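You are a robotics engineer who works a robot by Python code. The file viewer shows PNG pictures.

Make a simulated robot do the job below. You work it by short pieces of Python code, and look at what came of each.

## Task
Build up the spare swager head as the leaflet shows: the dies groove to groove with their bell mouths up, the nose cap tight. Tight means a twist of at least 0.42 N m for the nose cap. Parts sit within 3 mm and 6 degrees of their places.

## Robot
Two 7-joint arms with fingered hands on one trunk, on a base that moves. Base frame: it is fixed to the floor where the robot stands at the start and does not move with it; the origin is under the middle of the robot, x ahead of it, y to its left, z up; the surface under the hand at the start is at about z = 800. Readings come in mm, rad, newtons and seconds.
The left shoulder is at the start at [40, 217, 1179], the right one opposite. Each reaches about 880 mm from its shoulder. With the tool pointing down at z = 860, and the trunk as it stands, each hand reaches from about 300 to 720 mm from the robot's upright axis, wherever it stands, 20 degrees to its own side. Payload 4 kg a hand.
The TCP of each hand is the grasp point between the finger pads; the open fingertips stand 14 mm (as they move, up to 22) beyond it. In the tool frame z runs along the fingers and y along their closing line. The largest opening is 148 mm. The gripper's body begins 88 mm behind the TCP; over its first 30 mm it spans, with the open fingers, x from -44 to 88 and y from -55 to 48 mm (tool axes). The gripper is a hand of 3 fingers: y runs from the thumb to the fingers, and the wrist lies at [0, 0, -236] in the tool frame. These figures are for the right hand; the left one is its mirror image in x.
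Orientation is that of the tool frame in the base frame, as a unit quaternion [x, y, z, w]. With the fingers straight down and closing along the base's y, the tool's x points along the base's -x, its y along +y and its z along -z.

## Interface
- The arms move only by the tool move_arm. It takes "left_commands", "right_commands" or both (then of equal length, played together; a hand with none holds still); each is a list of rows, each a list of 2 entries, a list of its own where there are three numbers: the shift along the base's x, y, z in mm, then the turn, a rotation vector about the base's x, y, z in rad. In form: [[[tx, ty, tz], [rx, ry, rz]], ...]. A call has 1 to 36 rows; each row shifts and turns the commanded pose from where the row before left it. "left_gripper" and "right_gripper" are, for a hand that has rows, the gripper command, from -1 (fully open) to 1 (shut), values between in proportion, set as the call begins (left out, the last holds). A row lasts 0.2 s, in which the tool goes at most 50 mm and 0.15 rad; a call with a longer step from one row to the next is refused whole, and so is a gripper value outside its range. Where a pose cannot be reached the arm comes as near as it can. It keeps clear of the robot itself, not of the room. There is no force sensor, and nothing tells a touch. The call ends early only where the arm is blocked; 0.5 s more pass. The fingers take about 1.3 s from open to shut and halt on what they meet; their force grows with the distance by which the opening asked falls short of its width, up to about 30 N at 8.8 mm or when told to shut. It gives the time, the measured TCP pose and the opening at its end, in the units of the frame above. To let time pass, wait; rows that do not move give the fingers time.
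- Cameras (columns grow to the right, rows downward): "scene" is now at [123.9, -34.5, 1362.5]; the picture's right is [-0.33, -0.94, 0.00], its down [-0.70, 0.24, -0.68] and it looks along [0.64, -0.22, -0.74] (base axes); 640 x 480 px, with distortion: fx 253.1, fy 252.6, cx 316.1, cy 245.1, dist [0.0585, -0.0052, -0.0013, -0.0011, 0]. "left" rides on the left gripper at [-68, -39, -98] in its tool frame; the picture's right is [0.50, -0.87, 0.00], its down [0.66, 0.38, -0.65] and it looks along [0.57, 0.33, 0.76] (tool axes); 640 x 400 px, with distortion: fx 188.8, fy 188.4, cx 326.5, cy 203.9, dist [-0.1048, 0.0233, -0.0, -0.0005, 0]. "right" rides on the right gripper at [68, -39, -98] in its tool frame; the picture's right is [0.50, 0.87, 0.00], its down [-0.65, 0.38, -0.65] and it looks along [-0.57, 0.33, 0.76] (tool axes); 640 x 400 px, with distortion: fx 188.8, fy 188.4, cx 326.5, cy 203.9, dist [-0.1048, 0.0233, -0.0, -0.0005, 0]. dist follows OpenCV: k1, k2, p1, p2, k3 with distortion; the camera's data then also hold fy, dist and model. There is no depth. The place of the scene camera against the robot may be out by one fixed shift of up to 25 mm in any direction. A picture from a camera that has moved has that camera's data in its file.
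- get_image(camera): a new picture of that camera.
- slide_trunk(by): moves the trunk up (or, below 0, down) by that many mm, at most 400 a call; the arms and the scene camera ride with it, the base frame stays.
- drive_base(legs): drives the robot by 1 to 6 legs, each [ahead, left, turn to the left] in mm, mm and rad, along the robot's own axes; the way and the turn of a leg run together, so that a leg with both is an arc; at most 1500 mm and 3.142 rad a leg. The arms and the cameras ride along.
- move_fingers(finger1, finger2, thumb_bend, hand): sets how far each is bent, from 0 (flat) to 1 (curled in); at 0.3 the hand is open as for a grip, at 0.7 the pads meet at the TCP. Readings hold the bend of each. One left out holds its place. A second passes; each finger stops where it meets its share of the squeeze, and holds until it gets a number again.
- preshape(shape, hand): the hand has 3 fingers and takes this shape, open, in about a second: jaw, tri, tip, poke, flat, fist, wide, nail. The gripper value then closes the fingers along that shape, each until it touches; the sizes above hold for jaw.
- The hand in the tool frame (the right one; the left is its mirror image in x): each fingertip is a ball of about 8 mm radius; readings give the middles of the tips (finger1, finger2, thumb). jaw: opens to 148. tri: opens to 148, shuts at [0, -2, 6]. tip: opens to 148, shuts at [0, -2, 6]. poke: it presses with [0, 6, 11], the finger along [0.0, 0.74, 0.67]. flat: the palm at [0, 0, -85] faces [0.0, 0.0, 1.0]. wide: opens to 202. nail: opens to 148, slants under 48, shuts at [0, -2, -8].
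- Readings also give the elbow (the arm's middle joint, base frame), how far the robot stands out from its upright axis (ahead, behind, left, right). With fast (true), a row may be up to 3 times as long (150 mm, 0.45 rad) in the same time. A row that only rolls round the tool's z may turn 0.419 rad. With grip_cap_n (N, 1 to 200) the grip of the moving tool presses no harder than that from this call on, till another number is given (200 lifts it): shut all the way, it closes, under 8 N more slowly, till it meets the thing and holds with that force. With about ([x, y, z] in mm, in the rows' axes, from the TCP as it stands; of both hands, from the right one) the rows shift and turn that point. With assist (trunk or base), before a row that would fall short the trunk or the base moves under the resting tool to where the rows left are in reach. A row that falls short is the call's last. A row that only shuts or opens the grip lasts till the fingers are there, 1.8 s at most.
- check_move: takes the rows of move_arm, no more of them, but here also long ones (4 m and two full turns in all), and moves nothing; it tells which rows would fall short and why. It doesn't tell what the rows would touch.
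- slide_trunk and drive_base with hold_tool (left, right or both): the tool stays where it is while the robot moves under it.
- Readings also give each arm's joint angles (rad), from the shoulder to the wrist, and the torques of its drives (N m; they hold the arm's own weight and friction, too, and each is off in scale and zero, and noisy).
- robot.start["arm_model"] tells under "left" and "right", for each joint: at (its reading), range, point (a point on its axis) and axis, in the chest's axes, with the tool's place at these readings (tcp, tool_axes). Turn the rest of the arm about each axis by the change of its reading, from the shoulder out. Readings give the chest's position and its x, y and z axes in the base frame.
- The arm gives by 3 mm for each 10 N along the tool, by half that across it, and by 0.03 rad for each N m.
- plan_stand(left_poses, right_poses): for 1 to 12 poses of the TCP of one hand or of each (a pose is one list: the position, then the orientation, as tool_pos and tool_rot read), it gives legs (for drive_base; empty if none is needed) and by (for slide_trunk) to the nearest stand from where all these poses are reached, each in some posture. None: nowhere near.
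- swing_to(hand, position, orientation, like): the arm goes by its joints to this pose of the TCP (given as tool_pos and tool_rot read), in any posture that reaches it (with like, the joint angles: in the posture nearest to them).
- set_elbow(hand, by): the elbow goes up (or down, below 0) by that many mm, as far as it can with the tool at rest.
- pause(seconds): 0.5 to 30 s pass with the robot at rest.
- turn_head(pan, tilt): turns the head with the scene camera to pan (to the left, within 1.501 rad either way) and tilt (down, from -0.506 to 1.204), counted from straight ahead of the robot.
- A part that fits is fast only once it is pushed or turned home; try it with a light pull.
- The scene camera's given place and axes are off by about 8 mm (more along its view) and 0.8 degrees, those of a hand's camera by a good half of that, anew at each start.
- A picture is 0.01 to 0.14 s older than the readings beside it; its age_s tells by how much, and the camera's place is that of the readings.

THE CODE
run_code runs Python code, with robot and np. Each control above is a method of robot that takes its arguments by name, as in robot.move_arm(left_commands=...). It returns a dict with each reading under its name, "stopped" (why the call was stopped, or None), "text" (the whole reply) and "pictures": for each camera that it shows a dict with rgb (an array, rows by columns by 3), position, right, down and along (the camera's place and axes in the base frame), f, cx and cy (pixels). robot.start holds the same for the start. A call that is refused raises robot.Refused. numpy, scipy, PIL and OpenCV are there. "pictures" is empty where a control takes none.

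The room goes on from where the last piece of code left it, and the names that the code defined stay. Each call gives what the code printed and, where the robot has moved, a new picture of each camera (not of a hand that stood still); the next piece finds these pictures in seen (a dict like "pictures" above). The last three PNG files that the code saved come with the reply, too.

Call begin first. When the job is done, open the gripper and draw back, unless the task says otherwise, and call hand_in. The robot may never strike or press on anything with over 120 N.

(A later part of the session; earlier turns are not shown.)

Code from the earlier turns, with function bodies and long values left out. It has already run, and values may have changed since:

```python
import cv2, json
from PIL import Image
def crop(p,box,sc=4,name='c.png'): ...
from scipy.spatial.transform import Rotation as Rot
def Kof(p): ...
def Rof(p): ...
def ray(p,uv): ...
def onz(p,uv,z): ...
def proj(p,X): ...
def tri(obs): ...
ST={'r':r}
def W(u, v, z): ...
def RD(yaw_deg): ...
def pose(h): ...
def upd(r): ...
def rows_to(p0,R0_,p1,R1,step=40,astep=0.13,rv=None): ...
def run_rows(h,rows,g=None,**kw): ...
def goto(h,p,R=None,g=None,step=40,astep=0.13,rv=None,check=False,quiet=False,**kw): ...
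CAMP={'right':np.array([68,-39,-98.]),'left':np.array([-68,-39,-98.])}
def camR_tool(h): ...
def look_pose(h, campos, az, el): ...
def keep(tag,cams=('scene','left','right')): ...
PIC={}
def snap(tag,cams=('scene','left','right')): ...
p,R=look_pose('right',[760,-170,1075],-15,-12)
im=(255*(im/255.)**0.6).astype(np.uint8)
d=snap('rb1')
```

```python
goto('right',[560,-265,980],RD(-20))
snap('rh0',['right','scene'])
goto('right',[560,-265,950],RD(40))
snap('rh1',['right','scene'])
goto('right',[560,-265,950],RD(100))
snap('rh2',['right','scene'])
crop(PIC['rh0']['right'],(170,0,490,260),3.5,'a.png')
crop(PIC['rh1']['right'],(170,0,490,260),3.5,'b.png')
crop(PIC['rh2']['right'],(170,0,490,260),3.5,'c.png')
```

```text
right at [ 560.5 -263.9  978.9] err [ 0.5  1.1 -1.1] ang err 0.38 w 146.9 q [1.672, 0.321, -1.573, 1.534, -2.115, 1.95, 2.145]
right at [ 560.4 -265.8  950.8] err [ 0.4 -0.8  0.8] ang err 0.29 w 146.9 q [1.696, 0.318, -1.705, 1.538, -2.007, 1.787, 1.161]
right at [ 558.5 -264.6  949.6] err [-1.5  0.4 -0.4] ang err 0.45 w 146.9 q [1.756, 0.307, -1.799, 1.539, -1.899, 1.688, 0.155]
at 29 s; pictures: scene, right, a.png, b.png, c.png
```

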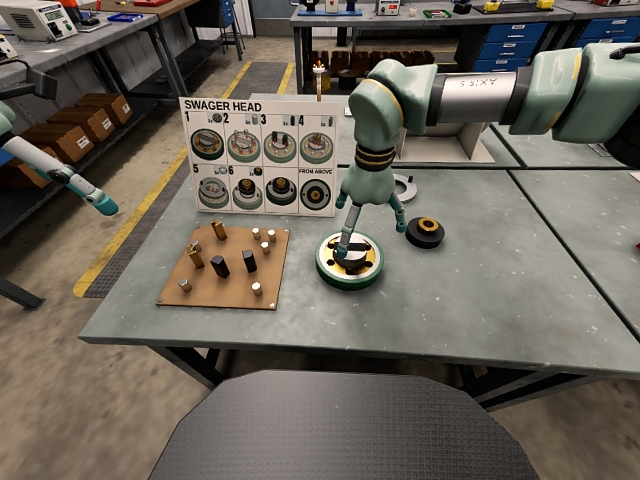

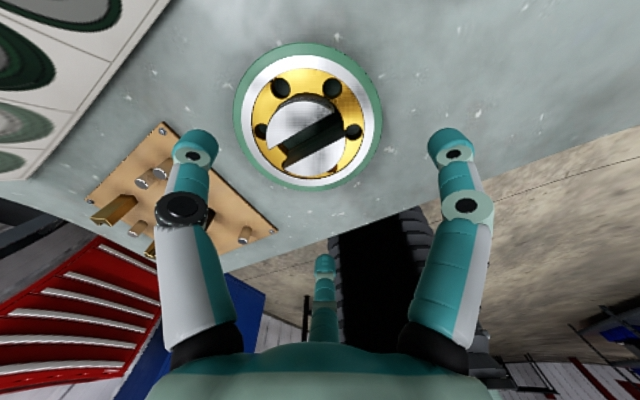

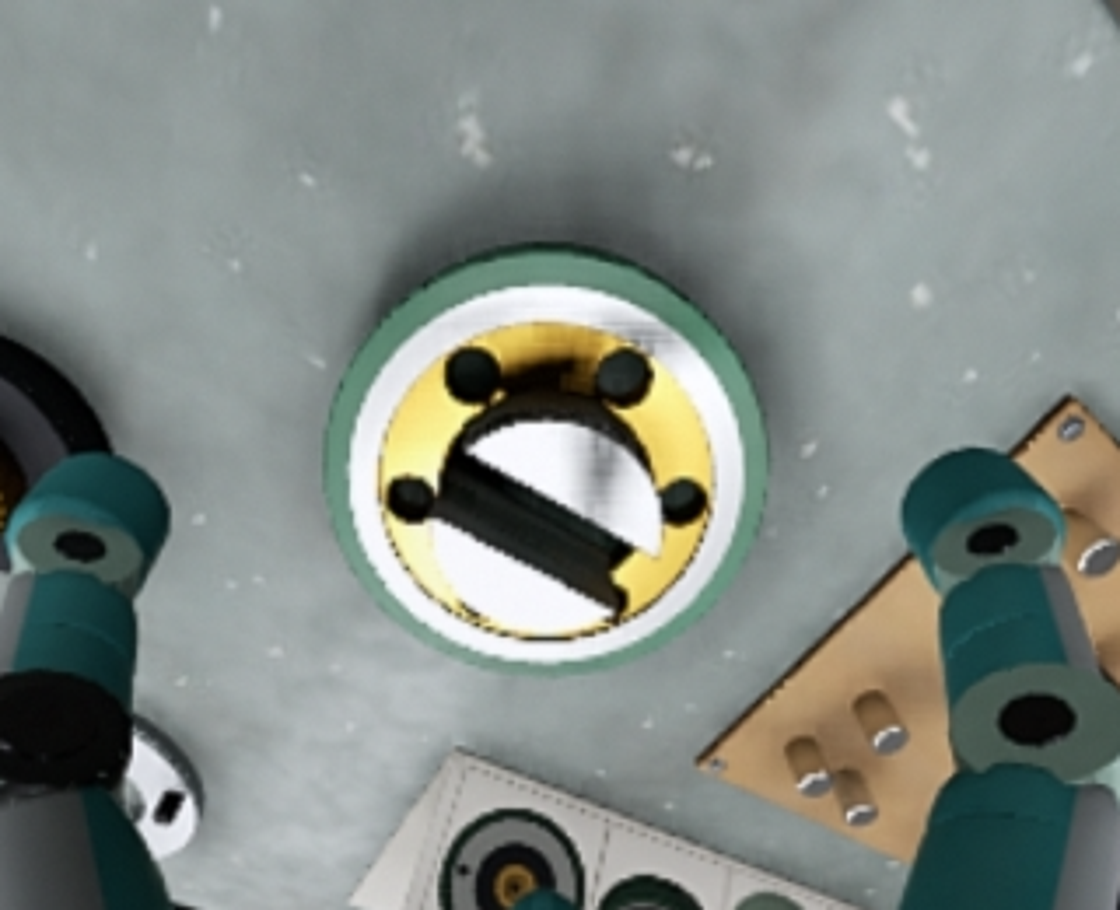

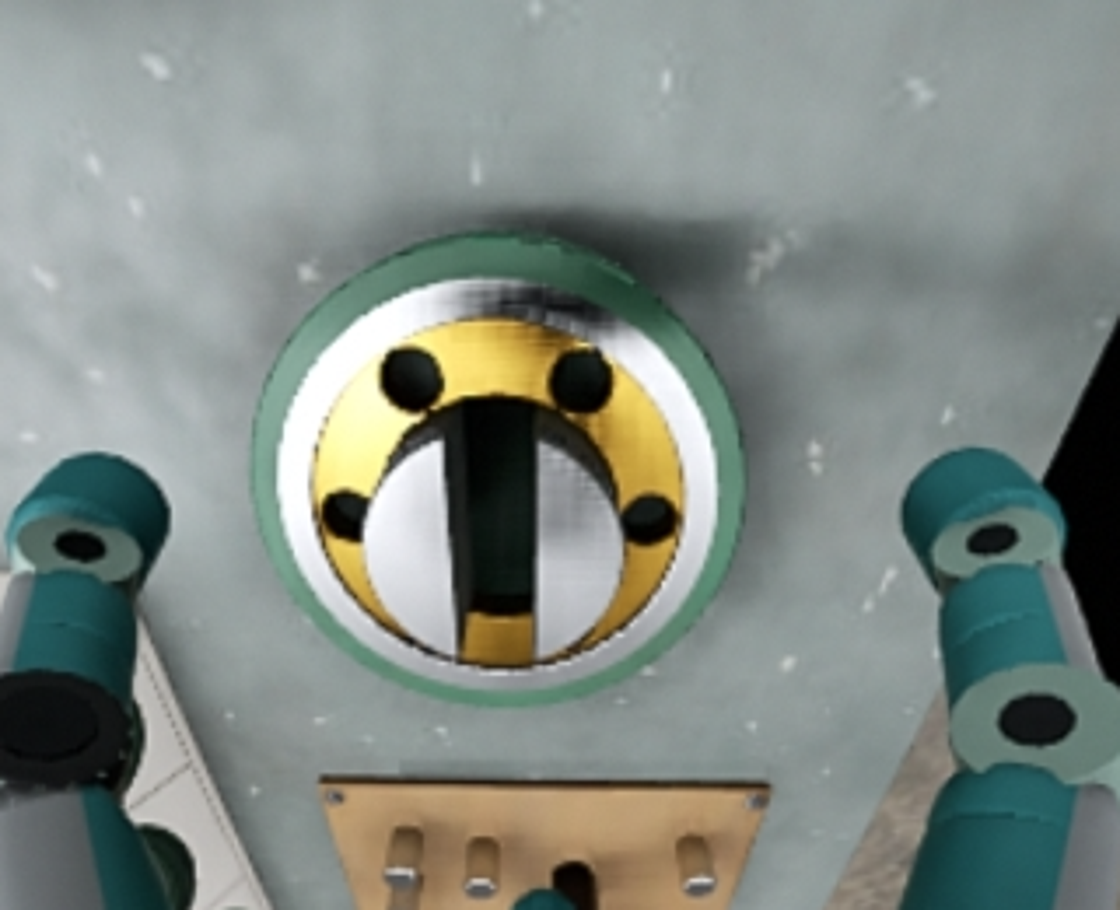

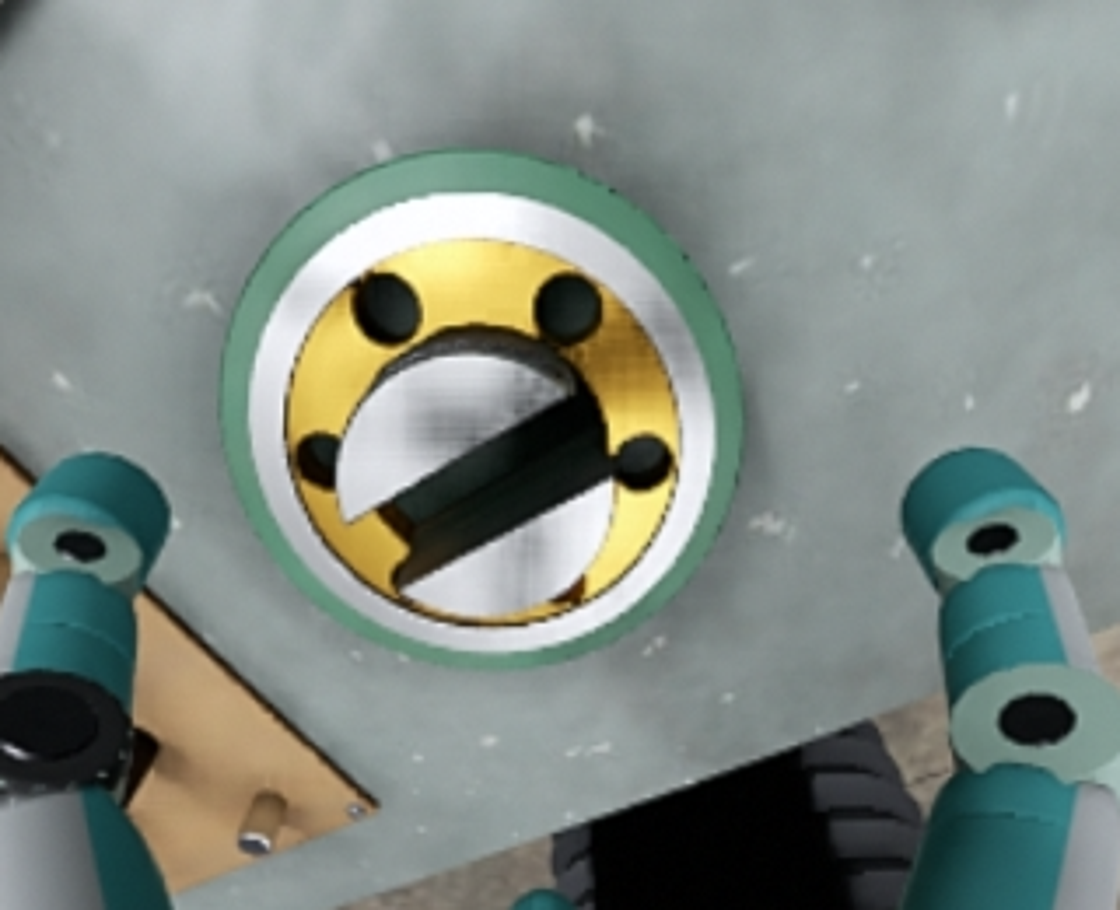

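```python
goto('right',[560,-265,950],RD(160))
snap('rh3',['right'])
goto('right',[560,-265,950],RD(220))
snap('rh4',['right'])
goto('right',[560,-265,950],RD(130))
snap('rh5',['right'])
def cam_over(h,xy,z,yaw):
    R=RD(yaw);o=R.apply(CAMP[h]);return np.array([xy[0]-o[0],xy[1]-o[1],z]),R
goto('right',*cam_over('right',(553,-262),935,70))
snap('rh6',['right'])
goto('right',*cam_over('right',(553,-262),935,10))
snap('rh7',['right'])
crop(PIC['rh6']['right'],(170,0,490,260),3.5,'a.png')
```

```text
right at [ 562.5 -265.   949.5] err [ 2.5  0.  -0.5] ang err 0.60 w 146.9 q [1.799, 0.295, -1.873, 1.527, -1.812, 1.606, -0.888]
right at [ 557.4 -263.3  951.5] err [-2.6  1.7  1.5] ang err 0.23 w 146.9 q [1.841, 0.286, -1.932, 1.55, -1.758, 1.546, -1.899]
right at [ 562.1 -264.7  949.8] err [ 2.1  0.3 -0.2] ang err 0.60 w 146.9 q [1.787, 0.298, -1.852, 1.541, -1.854, 1.63, -0.346]
right at [ 537.6 -183.4  935.9] err [-2.   1.4  0.9] ang err 0.46 w 146.9 q [1.682, 0.187, -1.74, 1.63, -1.99, 1.696, 0.894]
right at [ 616.6 -214.6  934.9] err [ 3.4 -2.8 -0.1] ang err 0.29 w 146.9 q [1.621, 0.105, -1.681, 1.229, -2.049, 1.791, 1.599]
at 42 s; pictures: scene, right, a.png
```

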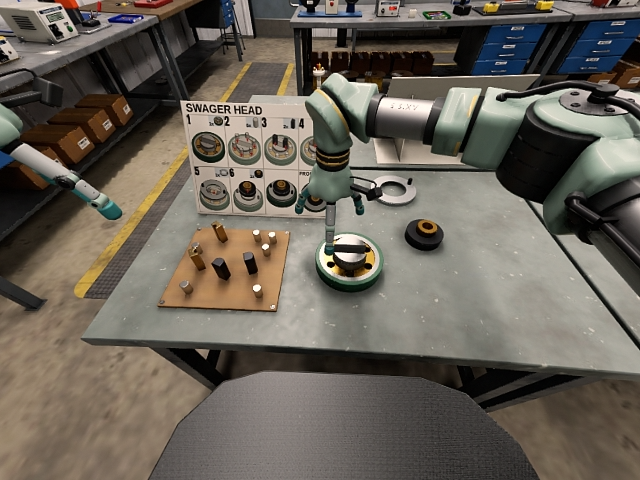

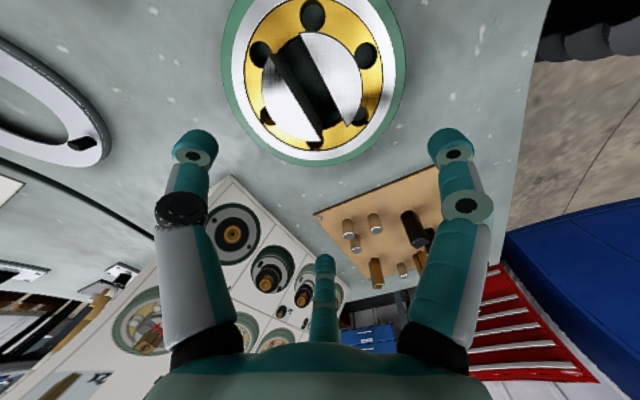

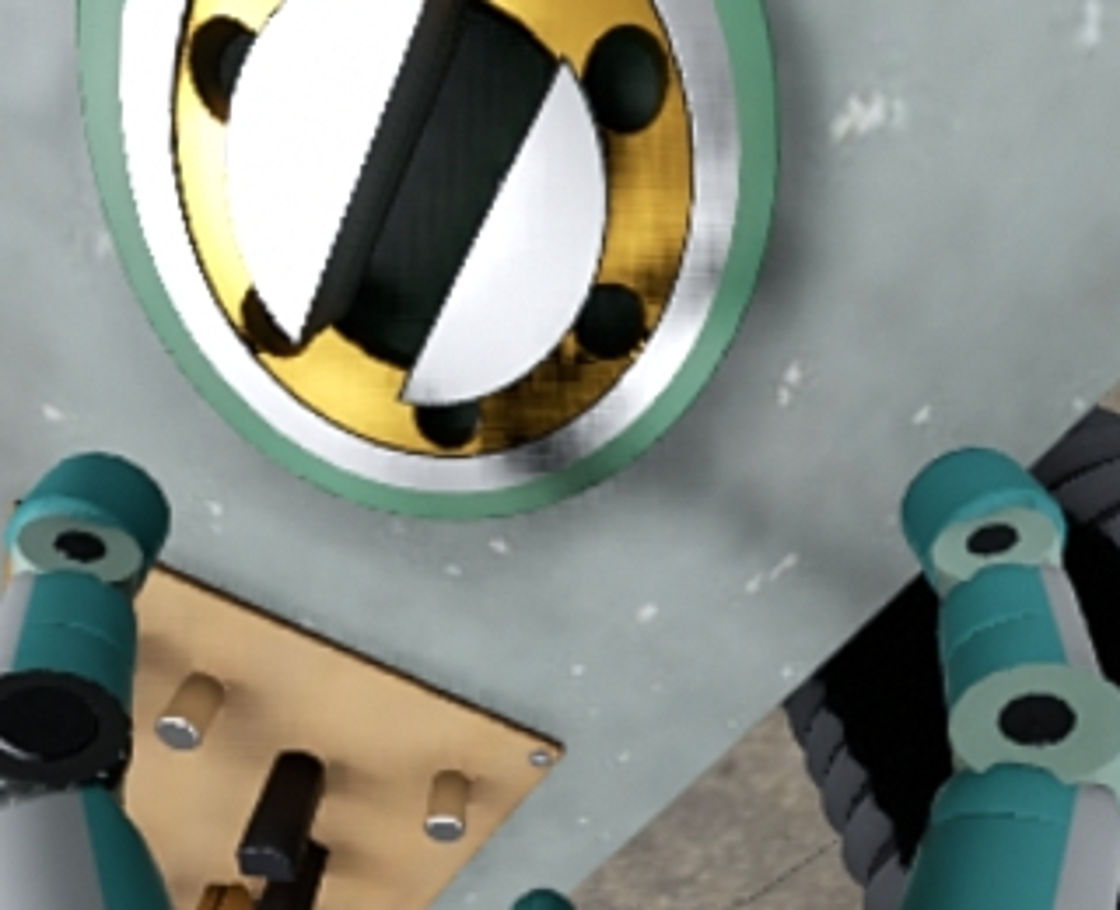

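```python
for k in ['rh%d'%i for i in range(8)]:
    p=PIC[k]['right'];R=p['right_rot']
    print(k,R.inv().apply(p['position']-p['right_pos']), np.round(np.degrees(Rot.from_matrix(R.as_matrix().T@Rof(p)@camR_tool('right').T).as_rotvec()),2))
for i in range(4):
    r=upd(robot.pause(seconds=0.5));print(r['t'],r['right_tool_pos'],r['right_tool_rot'],r['chest position'],robot.get_image(camera='right')['pictures']['right']['position'])
def ortho(p,c,z,half=100,res=0.25,interp=cv2.INTER_CUBIC):
    # picture up = +x(base), left = +y
    n=int(2*half/res);g=(np.arange(n)-(n-1)/2)*res
    X=np.stack([c[0]-g[:,None]+0*g[None,:],c[1]-g[None,:]+0*g[:,None],np.full((n,n),float(z))],-1).reshape(-1,3)
    uv=fproj(p,X).reshape(n,n,2).astype(np.float32)
    return cv2.remap(p['rgb'],uv[...,0],uv[...,1],interp)
def fproj(p,X):
    c=(np.asarray(X,float).reshape(-1,3)-p['position'])@Rof(p)
    zz=np.maximum(c[:,2],1e-3);x=c[:,0]/zz;y=c[:,1]/zz;r2=x*x+y*y;k1,k2,p1,p2,k3=p['dist']
    f=1+k1*r2+k2*r2*r2
    xd=x*f+2*p1*x*y+p2*(r2+2*x*x);yd=y*f+p1*(r2+2*y*y)+2*p2*x*y
    return np.clip(np.c_[p['f']*xd+p['cx'],p['fy']*yd+p['cy']],-1e4,1e4)
def grid(ims,nc,name):
    while len(ims)%nc: ims=ims+[np.zeros_like(ims[0])]
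    Image.fromarray(np.vstack([np.hstack(ims[i:i+nc]) for i in range(0,len(ims),nc)])).save(name)
grid([ortho(PIC['rh%d'%i]['right'],(553,-262),835,100,0.5) for i in range(8)],4,'a.png')
```

```text
rh0 [ 68.1 -39.  -97.2] [ 0.1  0.1 -0.1]
rh1 [ 66.4 -37.4 -98. ] [-0.1 -0.   0.1]
rh2 [ 68.3 -41.1 -97.4] [0.2 0.1 0.1]
rh3 [ 66.7 -40.4 -98.1] [-0.   0.2  0. ]
rh4 [ 69.3 -37.3 -97.4] [0.1 0.2 0.1]
rh5 [ 67.  -39.1 -96.6] [0.  0.1 0.1]
rh6 [ 68.5 -40.9 -96.4] [ 0.1 -0.   0.1]
rh7 [ 69.  -38.8 -96.1] [-0.   0.1 -0.1]
42.5 [616.7, -214.7, 934.6] [-0.086, 0.996, 0.0, 0.001] [91.6, -32.0, 1177.8] [ 555.2 -264.8 1030.5]
43.0 [616.7, -214.7, 934.7] [-0.088, 0.996, 0.0, 0.001] [91.6, -32.0, 1177.8] [ 555.2 -264.8 1030.6]
43.5 [616.7, -214.7, 934.7] [-0.087, 0.996, 0.0, 0.001] [91.6, -32.0, 1177.8] [ 555.2 -264.9 1030.7]
44.0 [616.7, -214.7, 934.7] [-0.087, 0.996, 0.0, 0.001] [91.6, -32.0, 1177.8] [ 555.2 -264.9 1030.7]
at 44 s; pictures: scene, a.png
```

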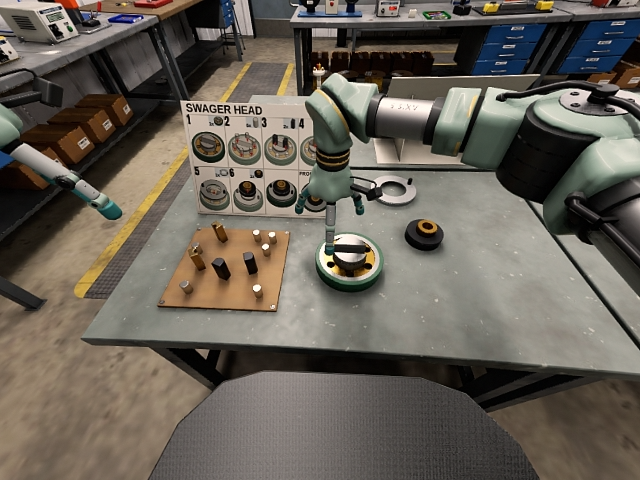

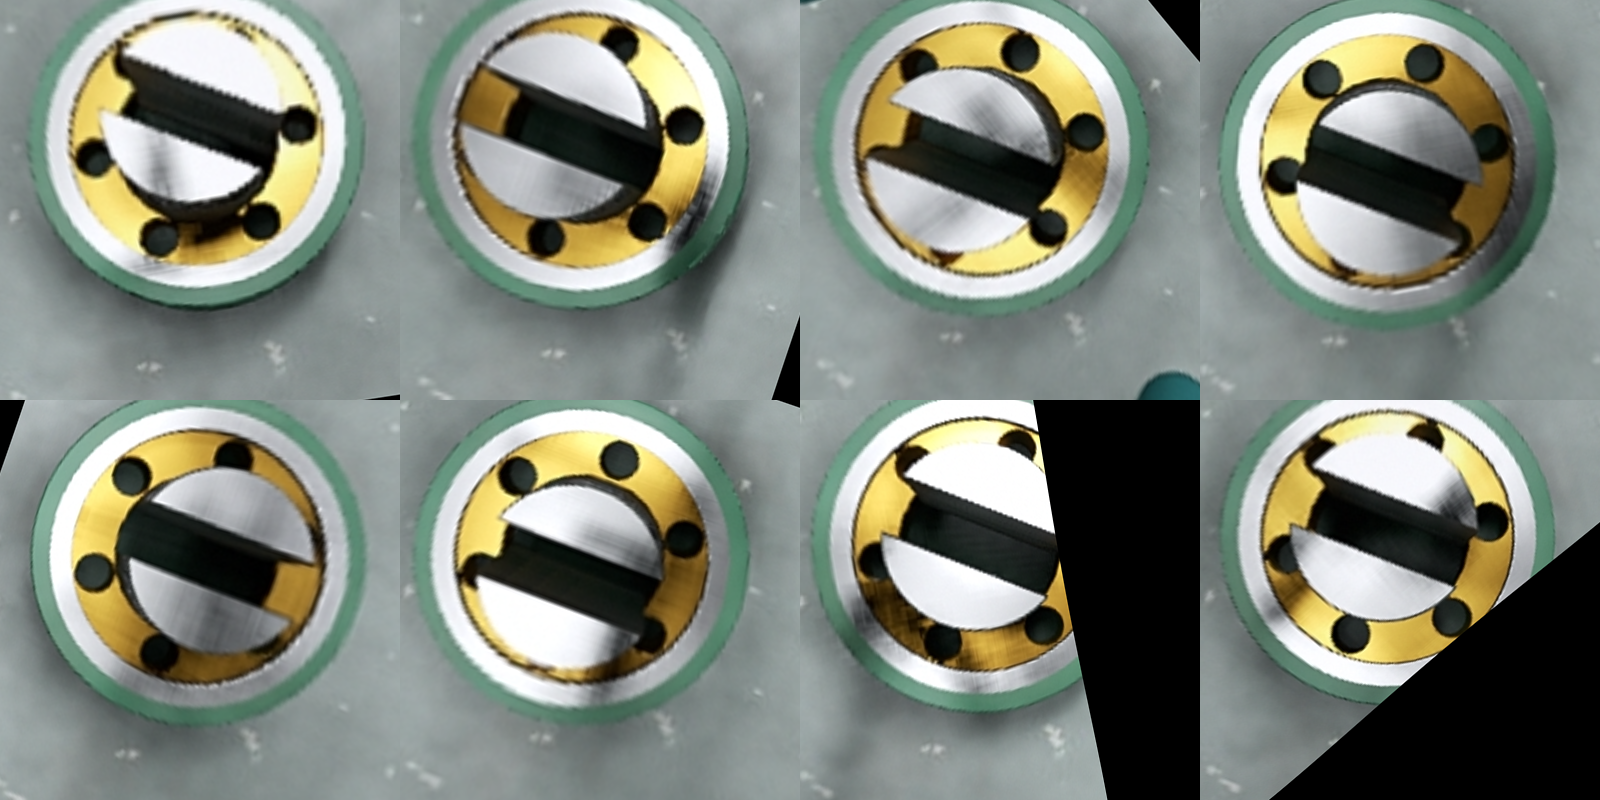

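```python
CMD={h:pose(h) for h in('left','right')}
def go(h,p=None,R=None,g=None,step=40,astep=0.13,rv=None,check=False,quiet=False,**kw):
    p0,R0_=CMD[h]
    if R is None:R=R0_
    if p is None:p=p0
    p=np.array(p,float)
    rows=rows_to(p0,R0_,p,R,step,astep,rv)
    ck=robot.check_move(**{h+'_commands':rows[:36]})['text']
    if check: print(ck);return
    if 'every row is in reach' not in ck:
        raise RuntimeError(ck)
    r=run_rows(h,rows,g,**kw)
    CMD[h]=(p,R)
    p1,R1=pose(h)
    if not quiet: print(h,'at',p1,'err',p1-p,'ang',np.round(np.degrees((R1*R.inv()).as_rotvec()),1),'w',r[h+'_gripper_width'],'q7',r[h+'_joint angles'][6])
    return r
def snap(tag,cams=('scene','left','right')):
    d={}
    for c in cams:
        p=dict(robot.get_image(camera=c)['pictures'][c]);p['cam']=c
        for h in('left','right'):
            p[h+'_pos'],p[h+'_rot']=pose(h);p[h+'_cmd']=CMD[h];p[h+'_q']=ST['r'][h+'_joint angles'];p[h+'_tips']=np.array(ST['r'][h+'_fingertips'])
        d[c]=p
    PIC[tag]=d
    return d
for i,(p,y) in enumerate([((560,-265,1020),10),((500,-330,930),10),((500,-200,930),-20),((620,-380,950),40),((590,-500,950),-20),((590,-500,950),70),((700,-480,950),-20),((700,-480,950),70)]):
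    go('right',p,RD(y));snap('rc%d'%i,['right'])
grid([PIC['rc%d'%i]['right']['rgb'] for i in range(4,8)],2,'a.png')
```

```text
right at [ 556.4 -266.8 1023.1] err [-3.6 -1.8  3.1] ang [-0.2 -0.   0.1] w 146.9 q7 1.614
right at [ 497.2 -328.3  929.6] err [-2.8  1.7 -0.4] ang [-0.2 -0.   0.1] w 146.9 q7 1.726
right at [ 497.6 -198.6  929.2] err [-2.4  1.4 -0.8] ang [-0.1  0.1 -0.3] w 146.9 q7 2.491
right at [ 619.5 -379.9  951.3] err [-0.5  0.1  1.3] ang [-0.3  0.  -0. ] w 146.9 q7 0.731
right at [ 586.8 -500.3  949.6] err [-3.2 -0.3 -0.4] ang [ 0.   0.2 -0.3] w 146.9 q7 1.497
right at [ 587.7 -498.   949.9] err [-2.3  2.  -0.1] ang [-0.1  0.1 -0.1] w 146.9 q7 -0.04
Traceback (most recent call last):
  File "code13", line 28, in <module>
    go('right',p,RD(y));snap('rc%d'%i,['right'])
    ~~^^^^^^^^^^^^^^^^^
  File "code13", line 12, in go
    raise RuntimeError(ck)
RuntimeError: right hand would fall short: row 8, 9, 10, 11, 12, 13 (row 8: the arm is stretched; short by 6.0 mm and 0.052 rad; no clear posture reaches the last pose from here; it does with the base 100.0 mm ahead and 0.0 to the left; it does with the tool turned by [-0.175, -0.489, 0.0] rad about the base axes; with assist the robot looks for a place from which the rows are in reach)
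right fingertips at the last pose, as now bent (base frame): [[645.0, -417.0, 944.0], [779.0, -466.0, 943.0], [670.0, -557.0, 944.0]]
at 56 s; pictures: scene, right
```

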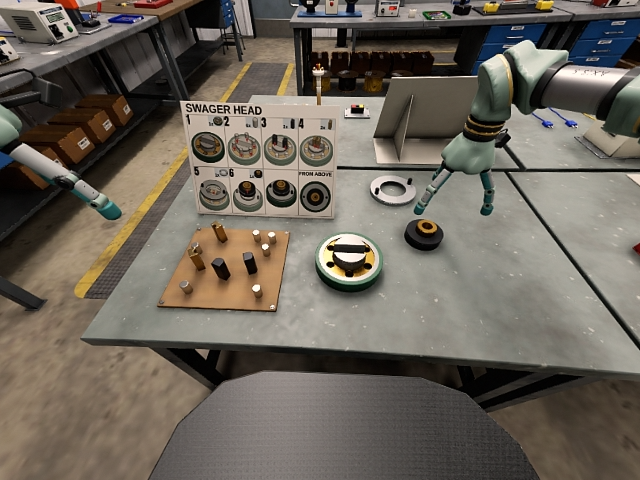

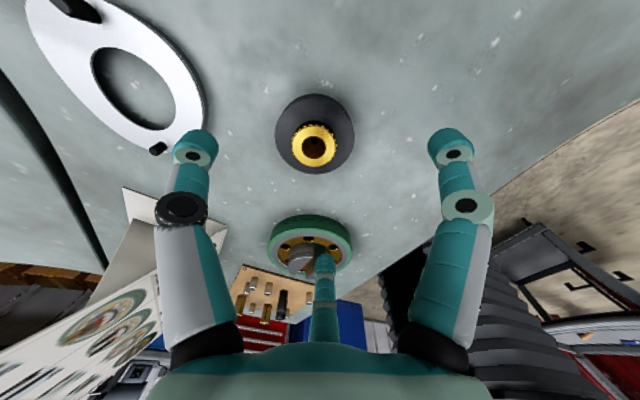

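```python
go('right',(450,-520,1000),RD(0))
for i,(p,y) in enumerate([((660,30,1000),-20),((660,30,940),40),((660,30,940),100),((660,30,940),160),((690,110,930),160),((690,110,930),70),((690,110,930),-20),((600,-20,930),-20),((600,-20,930),100)]):
    go('left',p,RD(y));snap('lb%d'%i,['left'])
grid([PIC['lb%d'%i]['left']['rgb'][:260,120:520] for i in range(9)],3,'a.png')
```

```text
right at [ 446.2 -518.8  999. ] err [-3.8  1.2 -1. ] ang [-0.3  0.1 -0.3] w 146.9 q7 1.333
left at [ 659.7   29.8 1001.8] err [-0.3 -0.2  1.8] ang [ 0.2 -0.   0.1] w 147.9 q7 -1.326
left at [658.2  26.3 940.4] err [-1.8 -3.7  0.4] ang [0.4 0.4 0.1] w 147.9 q7 -0.274
left at [660.2  27.  940.7] err [ 0.2 -3.   0.7] ang [-0.  -0.   0.1] w 147.9 q7 0.677
left at [660.7  28.3 941. ] err [ 0.7 -1.7  1. ] ang [0.2 0.2 0.2] w 147.9 q7 1.66
left at [688.9 109.3 930.5] err [-1.1 -0.7  0.5] ang [-0.   0.5 -0. ] w 147.9 q7 1.489
left at [689.8 107.8 930.1] err [-0.2 -2.2  0.1] ang [0.3 0.1 0. ] w 147.9 q7 0.056
left at [690.7 107.6 931.3] err [ 0.7 -2.4  1.3] ang [ 0.3 -0.2  0.1] w 147.9 q7 -1.44
left at [597.4 -24.4 929. ] err [-2.6 -4.4 -1. ] ang [ 0.3 -0.2  0.2] w 147.9 q7 -0.979
left at [598.9 -23.6 932.6] err [-1.1 -3.6  2.6] ang [0.1 0.3 0.4] w 147.9 q7 0.929
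at 81 s; pictures: scene, right, left, a.png
```

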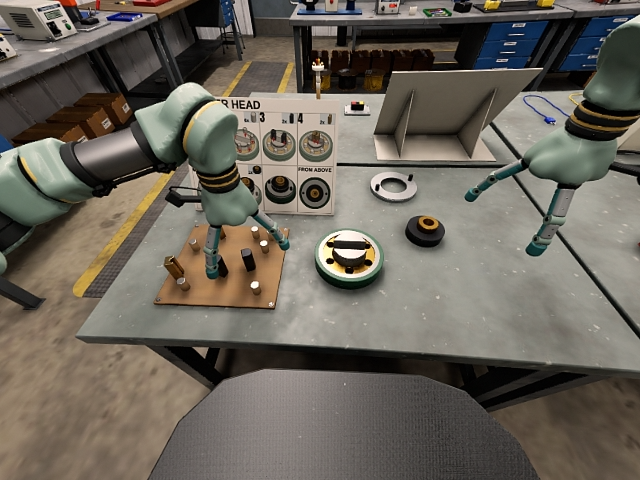

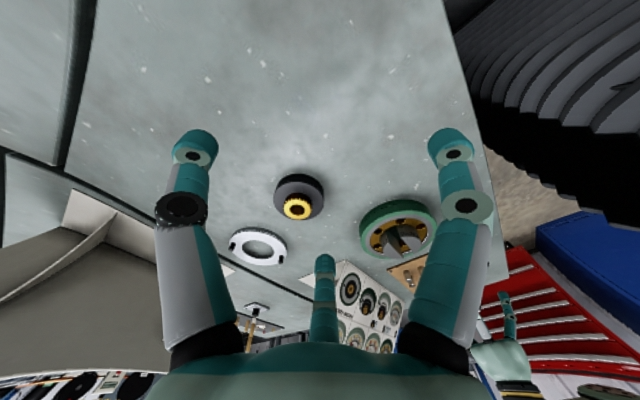

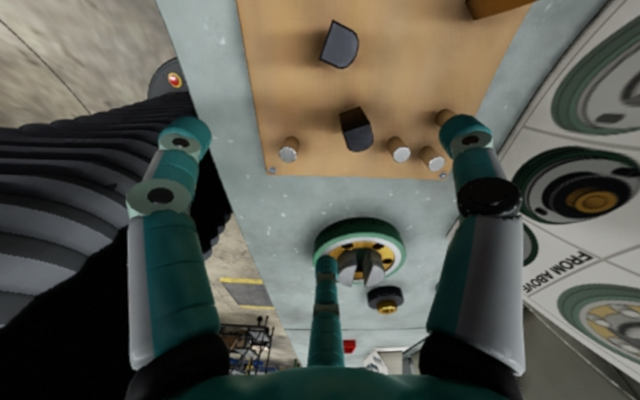

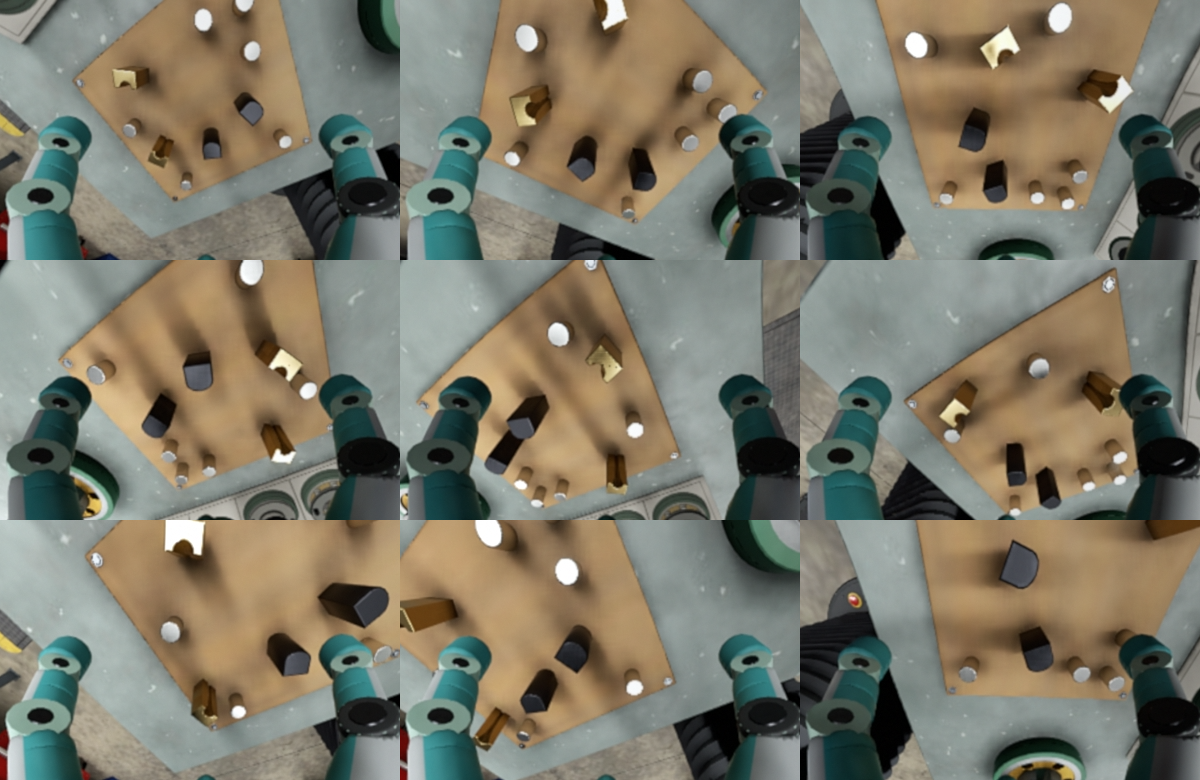

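```python
d=snap('chk1',['scene'])
def cr(p,box,sc):
    im=Image.fromarray(p['rgb'] if isinstance(p,dict) else p).crop(box)
    return np.array(im.resize((int(im.width*sc),int(im.height*sc)),Image.BICUBIC))
grid([cr(PIC['a0']['scene'],(150,210,300,320),5),cr(d['scene'],(150,210,300,320),5)],2,'a.png')
grid([ortho(PIC['lb%d'%i]['left'],(670,30),860,180,0.8) for i in range(9)],3,'b.png')
```

```text
at 81 s; pictures: a.png, b.png
```

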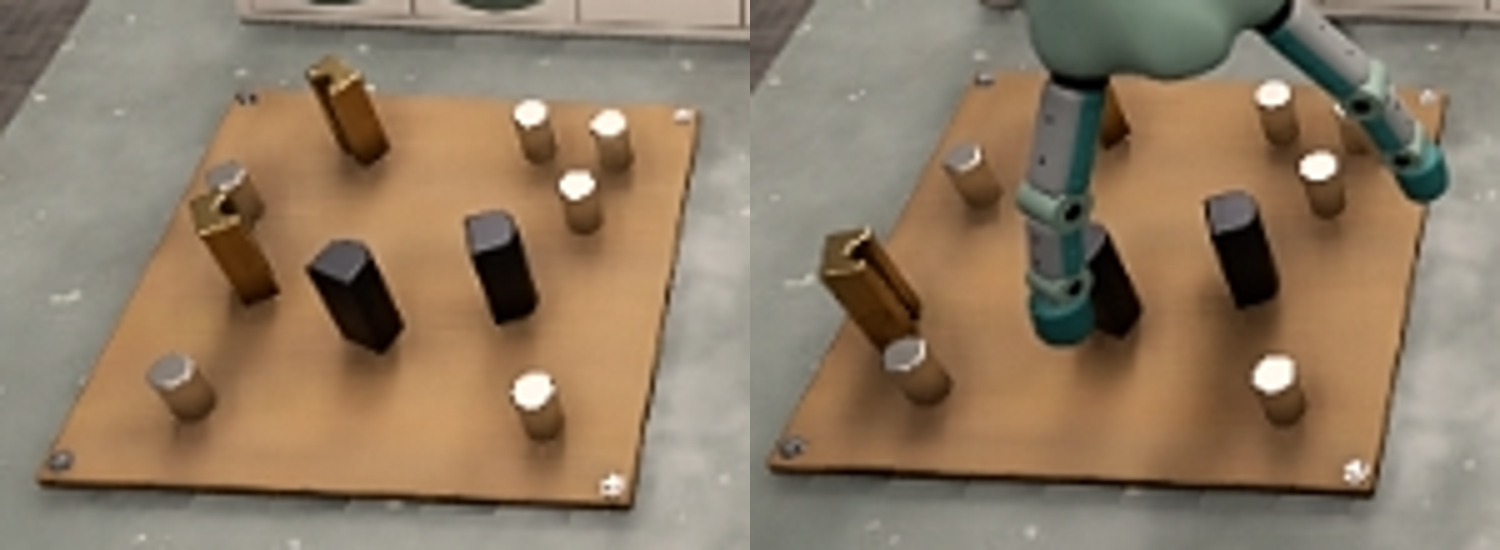

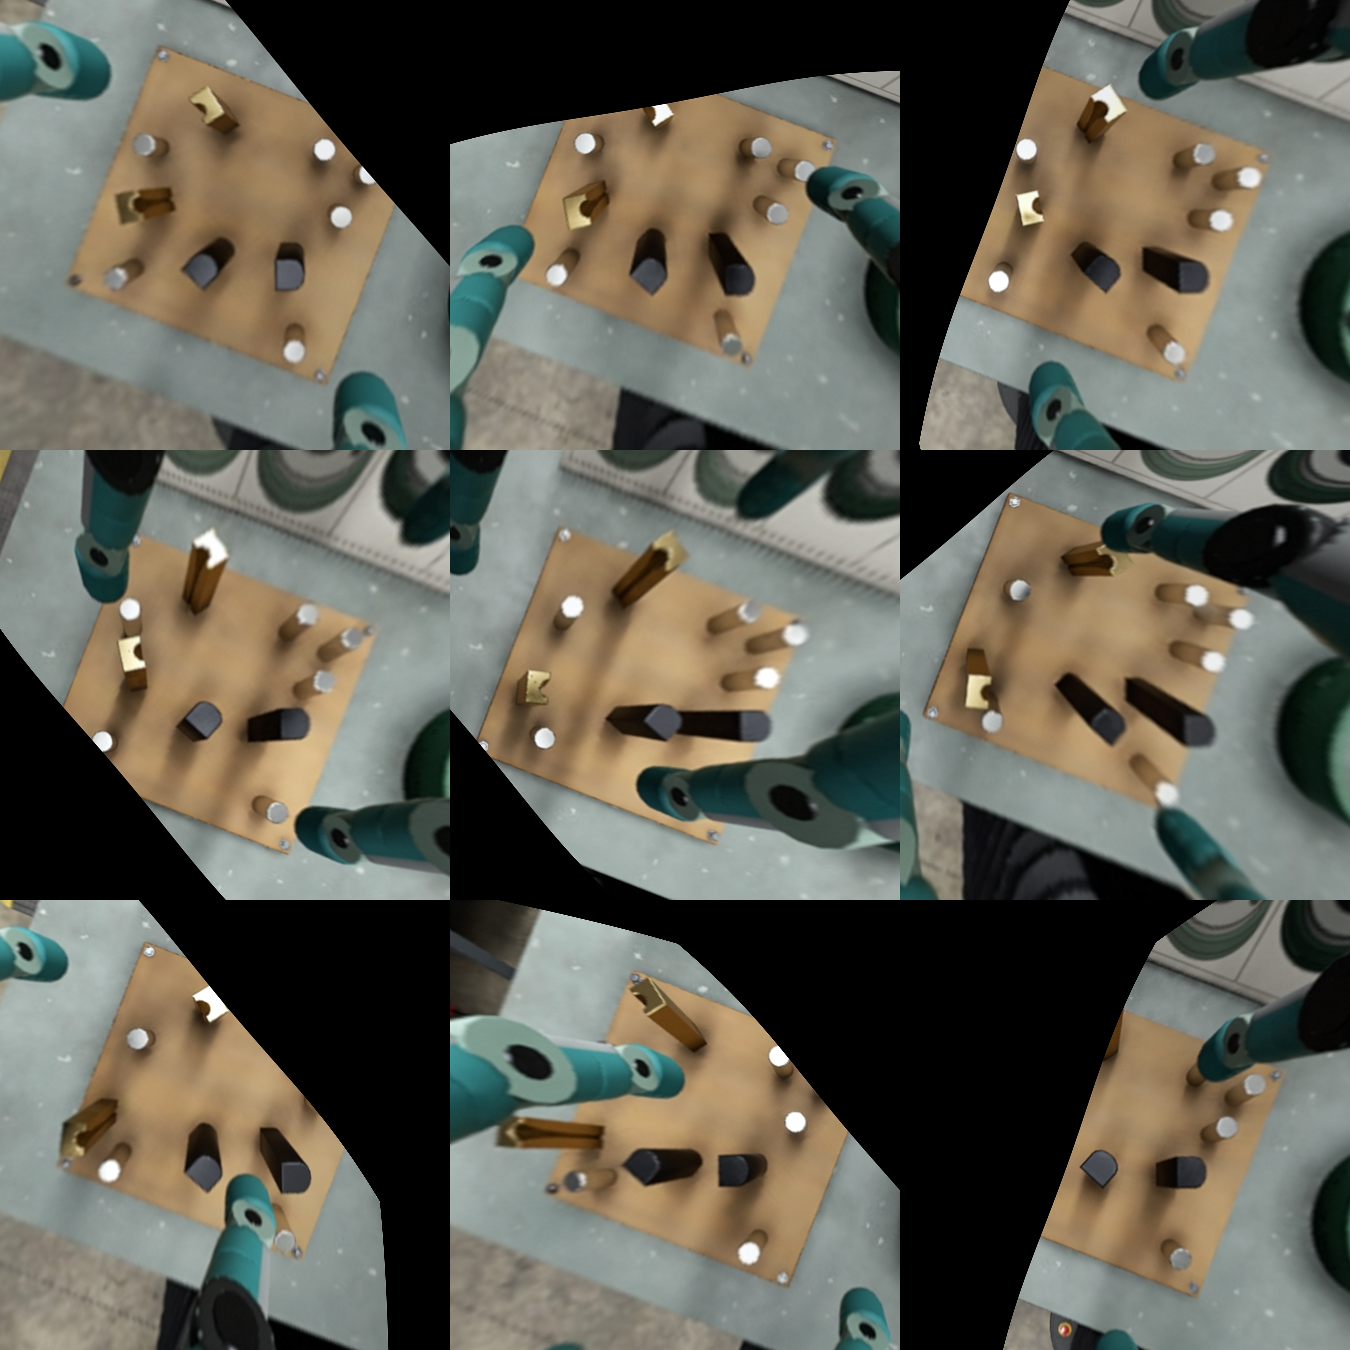

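```python
go('left',(600,-20,1000))
snap('lb9',['left'])
def o2w(px,tile,c=(670,30),z=860,half=180,res=0.8):
    n=int(2*half/res)
    col=px[0]-(tile%3)*n;row=px[1]-(tile//3)*n
    return np.array([c[0]-(row-(n-1)/2)*res,c[1]-(col-(n-1)/2)*res,z])
def trio(lst):
    obs=[(PIC['lb%d'%t]['left'],fproj(PIC['lb%d'%t]['left'],o2w(px,t))[0]) for t,px in lst]
    X,e=tri(obs);return X,np.abs(e).max()
print('screwFR',trio([(0,(319,376)),(1,(746,359)),(2,(1180,373)),(3,(286,845)),(4,(713,836)),(6,(296,1252)),(7,(783,1278)),(8,(1194,1288))]))
print('screwBL',trio([(0,(163,55)),(4,(564,535)),(5,(1014,501)),(6,(149,951)),(7,(635,978))]))
print('rollerFR',trio([(0,(294,350)),(1,(731,343)),(2,(1174,352)),(3,(277,812)),(7,(749,1253)),(8,(1180,1259))]))
print('rollerL',trio([(0,(144,145)),(1,(584,143)),(2,(1026,149)),(3,(129,608)),(4,(572,606)),(5,(1018,590)),(6,(137,1039))]))
print('backer1',trio([(0,(201,269)),(1,(649,275)),(2,(1103,274)),(3,(204,719)),(4,(663,720)),(6,(203,1172)),(7,(641,1167)),(8,(1100,1167))]))
print('die far',trio([(0,(207,104)),(2,(1109,104)),(3,(211,548)),(4,(671,551)),(7,(648,995))]))
print('die near before',trio([(0,(127,207)),(1,(578,212)),(2,(1029,208)),(3,(132,655))]))
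print('die near after',trio([(4,(537,687)),(5,(979,691)),(6,(73,1139)),(7,(510,1132))]))
```

```text
left at [599.8 -23.  999.8] err [-0.2 -3.  -0.2] ang [0.1 0.3 0.2] w 147.9 q7 0.874
screwFR (array([513.7, -48.2, 810.1]), np.float64(2.1))
screwBL (array([826.9, 104.1, 809.1]), np.float64(2.7))
rollerFR (array([554.8, -23.2, 838. ]), np.float64(1.7))
rollerL (array([736. , 107.9, 838.6]), np.float64(2.4))
backer1 (array([635.1,  48.4, 868.3]), np.float64(2.6))
die far (array([763.6,  42.4, 869.1]), np.float64(5.1))
die near before (array([683.3, 104.8, 866. ]), np.float64(2.3))
die near after (array([661.8, 144.9, 870.2]), np.float64(5.6))
at 82 s; pictures: scene, left
```

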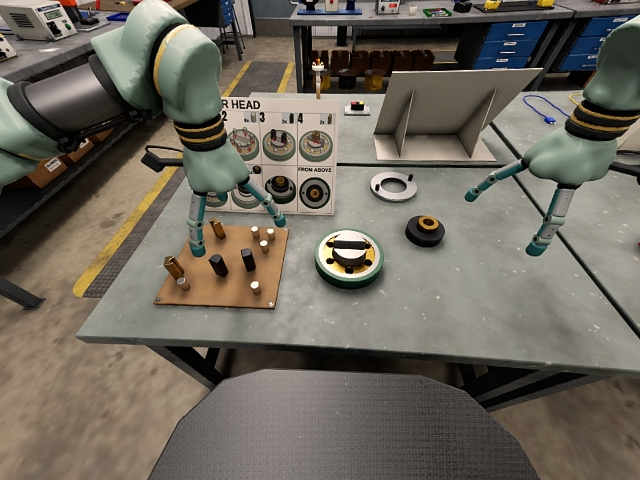

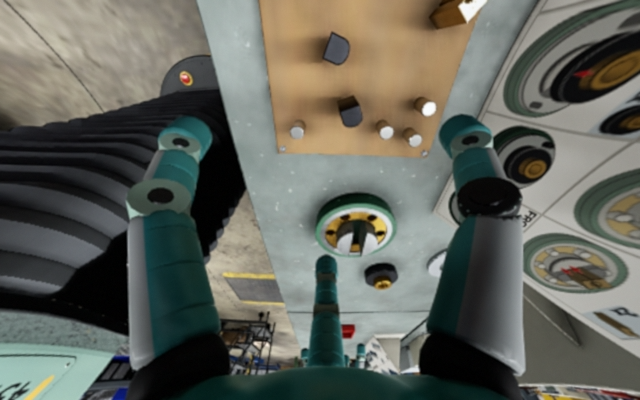

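```python
for i,(p,y) in enumerate([((578,-200,950),100),((578,-230,950),160),((578,-230,950),215),((578,-230,950),40),((578,-230,950),-20),((520,-150,1000),130)]):
    try:
        go('left',p,RD(y));snap('lh%d'%i,['left'])
    except RuntimeError as e: print(i,e)
grid([PIC[k]['left']['rgb'][:260,120:520] for k in PIC if k.startswith('lh')],3,'a.png')
```

```text
left at [ 578.3 -203.6  950.7] err [ 0.3 -3.6  0.7] ang [0.1 0.3 0.2] w 147.9 q7 1.028
left at [ 576.8 -231.6  951.6] err [-1.2 -1.6  1.6] ang [0.  0.1 0.1] w 147.9 q7 2.021
left at [ 577.7 -232.2  951.5] err [-0.3 -2.2  1.5] ang [ 0.1 -0.1  0.4] w 147.9 q7 2.897
left at [ 576.8 -233.1  949.8] err [-1.2 -3.1 -0.2] ang [ 0.6 -0.   0.5] w 147.9 q7 0.124
left at [ 576.9 -232.7  950.1] err [-1.1 -2.7  0.1] ang [ 0.3 -0.2  0.3] w 147.9 q7 -0.878
left at [ 518.1 -151.7 1001.1] err [-1.9 -1.7  1.1] ang [ 0.1 -0.   0.5] w 147.9 q7 1.812
at 101 s; pictures: scene, left, a.png
```

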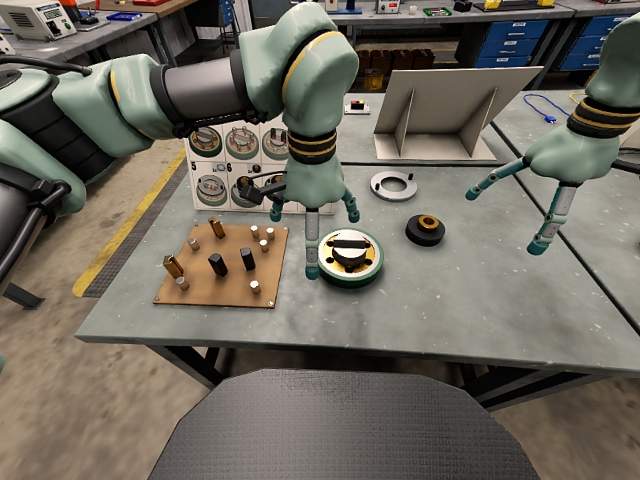

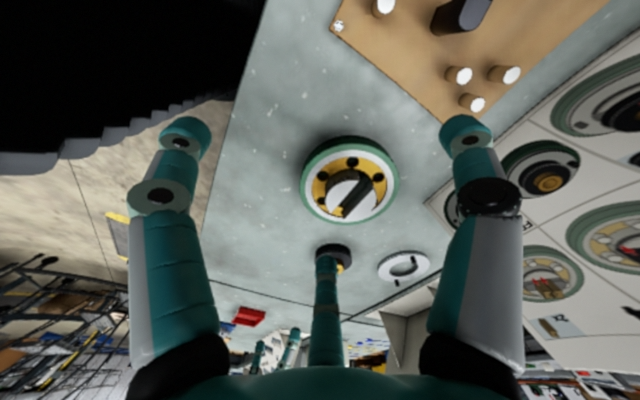

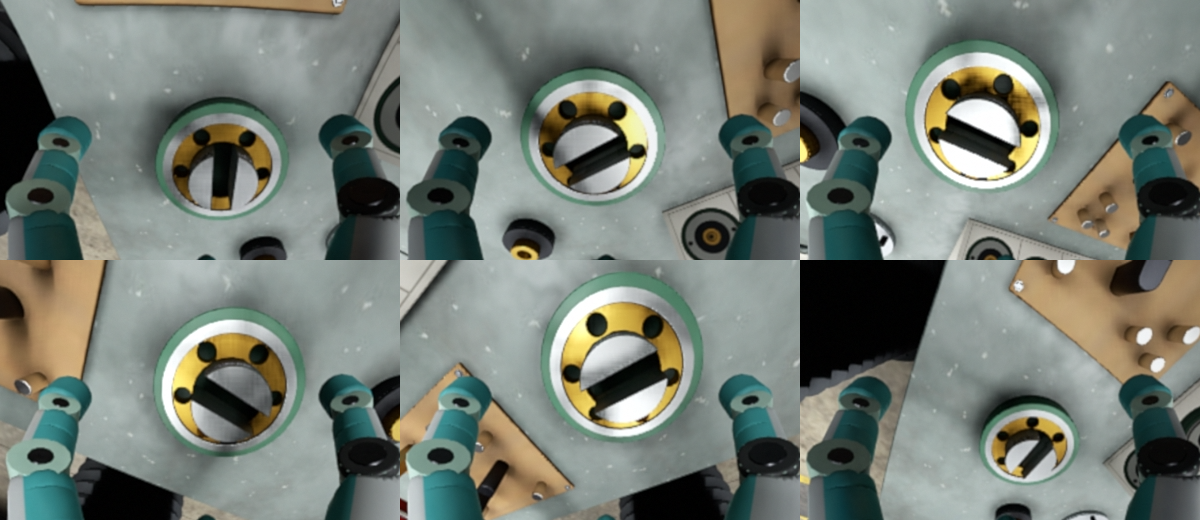

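```python
from scipy import ndimage as ndi
from scipy.optimize import least_squares
from scipy.spatial import cKDTree
ZT=802
def orthoR(p,x0,x1,y0,y1,z,res):
    xs=np.arange(x1,x0,-res);ys=np.arange(y1,y0,-res)
    X=np.stack(np.broadcast_arrays(xs[:,None],ys[None,:],np.full((1,1),float(z))),-1)
    uv=fproj(p,X.reshape(-1,3)).reshape(len(xs),len(ys),2).astype(np.float32)
    c=(X-p['position'])@Rof(p)
    ok=(c[...,2]>0.4*np.linalg.norm(c,axis=-1))&(uv[...,0]>3)&(uv[...,0]<636)&(uv[...,1]>3)&(uv[...,1]<p['rgb'].shape[0]-4)
    return cv2.remap(p['rgb'],uv[...,0],uv[...,1],cv2.INTER_CUBIC),ok,X
def speckles(p,maxd=400,thr=5):
    o=p['position']
    im,ok,X=orthoR(p,o[0]-330,o[0]+330,o[1]-330,o[1]+330,ZT,1.0)
    f=im.astype(np.float32);g=f.mean(-1)
    sm=cv2.GaussianBlur(f,(0,0),1.0)
    r_,g_,b_=sm[...,0],sm[...,1],sm[...,2]
    tab=ok&(g_-r_>-4)&(g_-r_<22)&(np.abs(g_-b_)<13)&(g_>70)&(g_<225)
    u=X[...,0]*0.936-X[...,1]*0.353;v=X[...,0]*0.353+X[...,1]*0.936
    tab&=(u>425)&(u<(np.where(v>-20,800,900)))&(v<480)&(v>-560)
    tab&=np.linalg.norm(X-o,axis=-1)<maxd
    bg=cv2.medianBlur(g.astype(np.uint8),21).astype(np.float32)
    tab&=(cv2.GaussianBlur(g,(0,0),1)-bg)>-14
    tab=ndi.binary_erosion(tab,iterations=9)
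    d=cv2.GaussianBlur(g,(0,0),2.0)-cv2.GaussianBlur(g,(0,0),5)
    d=d*150/np.maximum(bg,50)
    mx=(d==ndi.maximum_filter(d,13))&(d>thr)&tab
    out=[]
    for i,j in zip(*np.nonzero(mx)):
        w=np.maximum(d[i-5:i+6,j-5:j+6]-0.4*d[i,j],0)
        out.append((X[i-5:i+6,j-5:j+6]*w[...,None]).sum((0,1))/w.sum())
    out=np.array(out).reshape(-1,3)
    return out,fproj(p,out)
VIEWS=[(k,c) for k in PIC for c in PIC[k] if c!='scene' and ((k[:2] in('rh','rc') and c=='right') or (k[:2] in('lb','lh') and c=='left'))]
SP={}
for k,c in VIEWS:
    SP[k]=speckles(PIC[k][c],thr=3.5)
print({k:len(v[0]) for k,v in SP.items()})
import matplotlib; matplotlib.use('Agg'); import matplotlib.pyplot as plt
plt.figure(figsize=(14,9))
for k,c in VIEWS: plt.plot(-SP[k][0][:,1],SP[k][0][:,0],'r.' if c=='right' else 'b.',ms=3)
plt.axis('equal');plt.tight_layout();plt.savefig('a.png')
```

```text
{'rh0': 36, 'rh1': 38, 'rh2': 28, 'rh3': 25, 'rh4': 21, 'rh5': 31, 'rh6': 19, 'rh7': 33, 'rc0': 23, 'rc1': 39, 'rc2': 30, 'rc3': 45, 'rc4': 49, 'rc5': 45, 'lb0': 12, 'lb1': 22, 'lb2': 20, 'lb3': 17, 'lb4': 16, 'lb5': 8, 'lb6': 14, 'lb7': 17, 'lb8': 19, 'lb9': 18, 'lh0': 30, 'lh1': 27, 'lh2': 24, 'lh3': 24, 'lh4': 22, 'lh5': 20}
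Traceback (most recent call last):
  File "code18", line 40, in <module>
    import matplotlib; matplotlib.use('Agg'); import matplotlib.pyplot as plt
    ^^^^^^^^^^^^^^^^^
ModuleNotFoundError: No module named 'matplotlib'
at 101 s; pictures: none, as the robot has not moved
```

```python
from scipy.sparse import lil_matrix
from scipy.cluster.hierarchy import fclusterdata
# coarse alignment, incremental
def best_shift(P,M,rad=14,tol=3):
    t=cKDTree(M);best=(0,np.zeros(2))
    for a in P:
        for j in t.query_ball_point(a,rad):
            sft=M[j]-a;d,_=t.query(P+sft);sc=np.maximum(0,1-(d/tol)**2).sum()
            if sc>best[0]:best=(sc,sft)
    return best
order=['rh1','rh0','rh2','rh5','rh3','rh4','rh7','rh6','rc0','rc1','rc2','rc3','rc4','rc5','lh1','lh2','lh3','lh4','lh0','lh5','lb9','lb8','lb7','lb1','lb2','lb3','lb0','lb6','lb4','lb5']
M=SP['rh1'][0][:,:2].copy();AL={'rh1':M.copy()}
for k in order[1:]:
    P=SP[k][0][:,:2];sc,sft=best_shift(P,M);Q=P+sft
    for it in range(3):
        d,j=cKDTree(M).query(Q);m=d<3.5
        if m.sum()>=5:
            A_,_=cv2.estimateAffinePartial2D(P[m],M[j[m]],method=cv2.LMEDS);Q=P@A_[:,:2].T+A_[:,2]
    d,j=cKDTree(M).query(Q);print(k,round(sc,1),sft,(d<2.5).sum(),len(P),end=' | ')
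    AL[k]=Q;M=np.vstack([M,Q[d>4]])
```

```text
rh0 16.1 [0.3 7.3] 18 36 | rh2 14.7 [3.1 0.8] 18 28 | rh5 17.7 [ 7.1 -0.3] 24 31 | rh3 19.7 [9.7 1.7] 22 25 | rh4 16.5 [8.7 6.6] 19 21 | rh7 14.1 [-1.1  3. ] 17 33 | rh6 14.9 [ 1.2 -1. ] 18 19 | rc0 18.3 [-0.9  4.8] 20 23 | rc1 15.8 [2.8 4.1] 21 39 | rc2 19.4 [-0.1  5.2] 22 30 | rc3 20.7 [-0.3  3.1] 24 45 | rc4 13.8 [ 2.3 10.5] 21 49 | rc5 21.3 [3.8 3.1] 31 45 | lh1 5.0 [6.2 3. ] 21 27 | lh2 6.4 [5.6 2.9] 24 24 | lh3 5.4 [2.1 6.9] 21 24 | lh4 5.0 [-1.2  3.1] 19 22 | lh0 6.3 [ 7.4 -0.1] 25 30 | lh5 8.4 [8.6 1.8] 19 20 | lb9 4.4 [6.  1.1] 13 18 | lb8 6.4 [6.9 3.3] 18 19 | lb7 3.5 [2.7 2.9] 11 17 | lb1 5.1 [-0.3  4. ] 17 22 | lb2 3.7 [-1.6  5.7] 17 20 | lb3 3.3 [7.9 4.3] 4 17 | lb0 2.9 [2.2 5.8] 3 12 | lb6 7.7 [2.5 5.3] 9 14 | lb4 7.3 [7.7 6.5] 9 16 | lb5 4.7 [4.6 3.4] 7 8 |
at 101 s; pictures: none, as the robot has not moved
```

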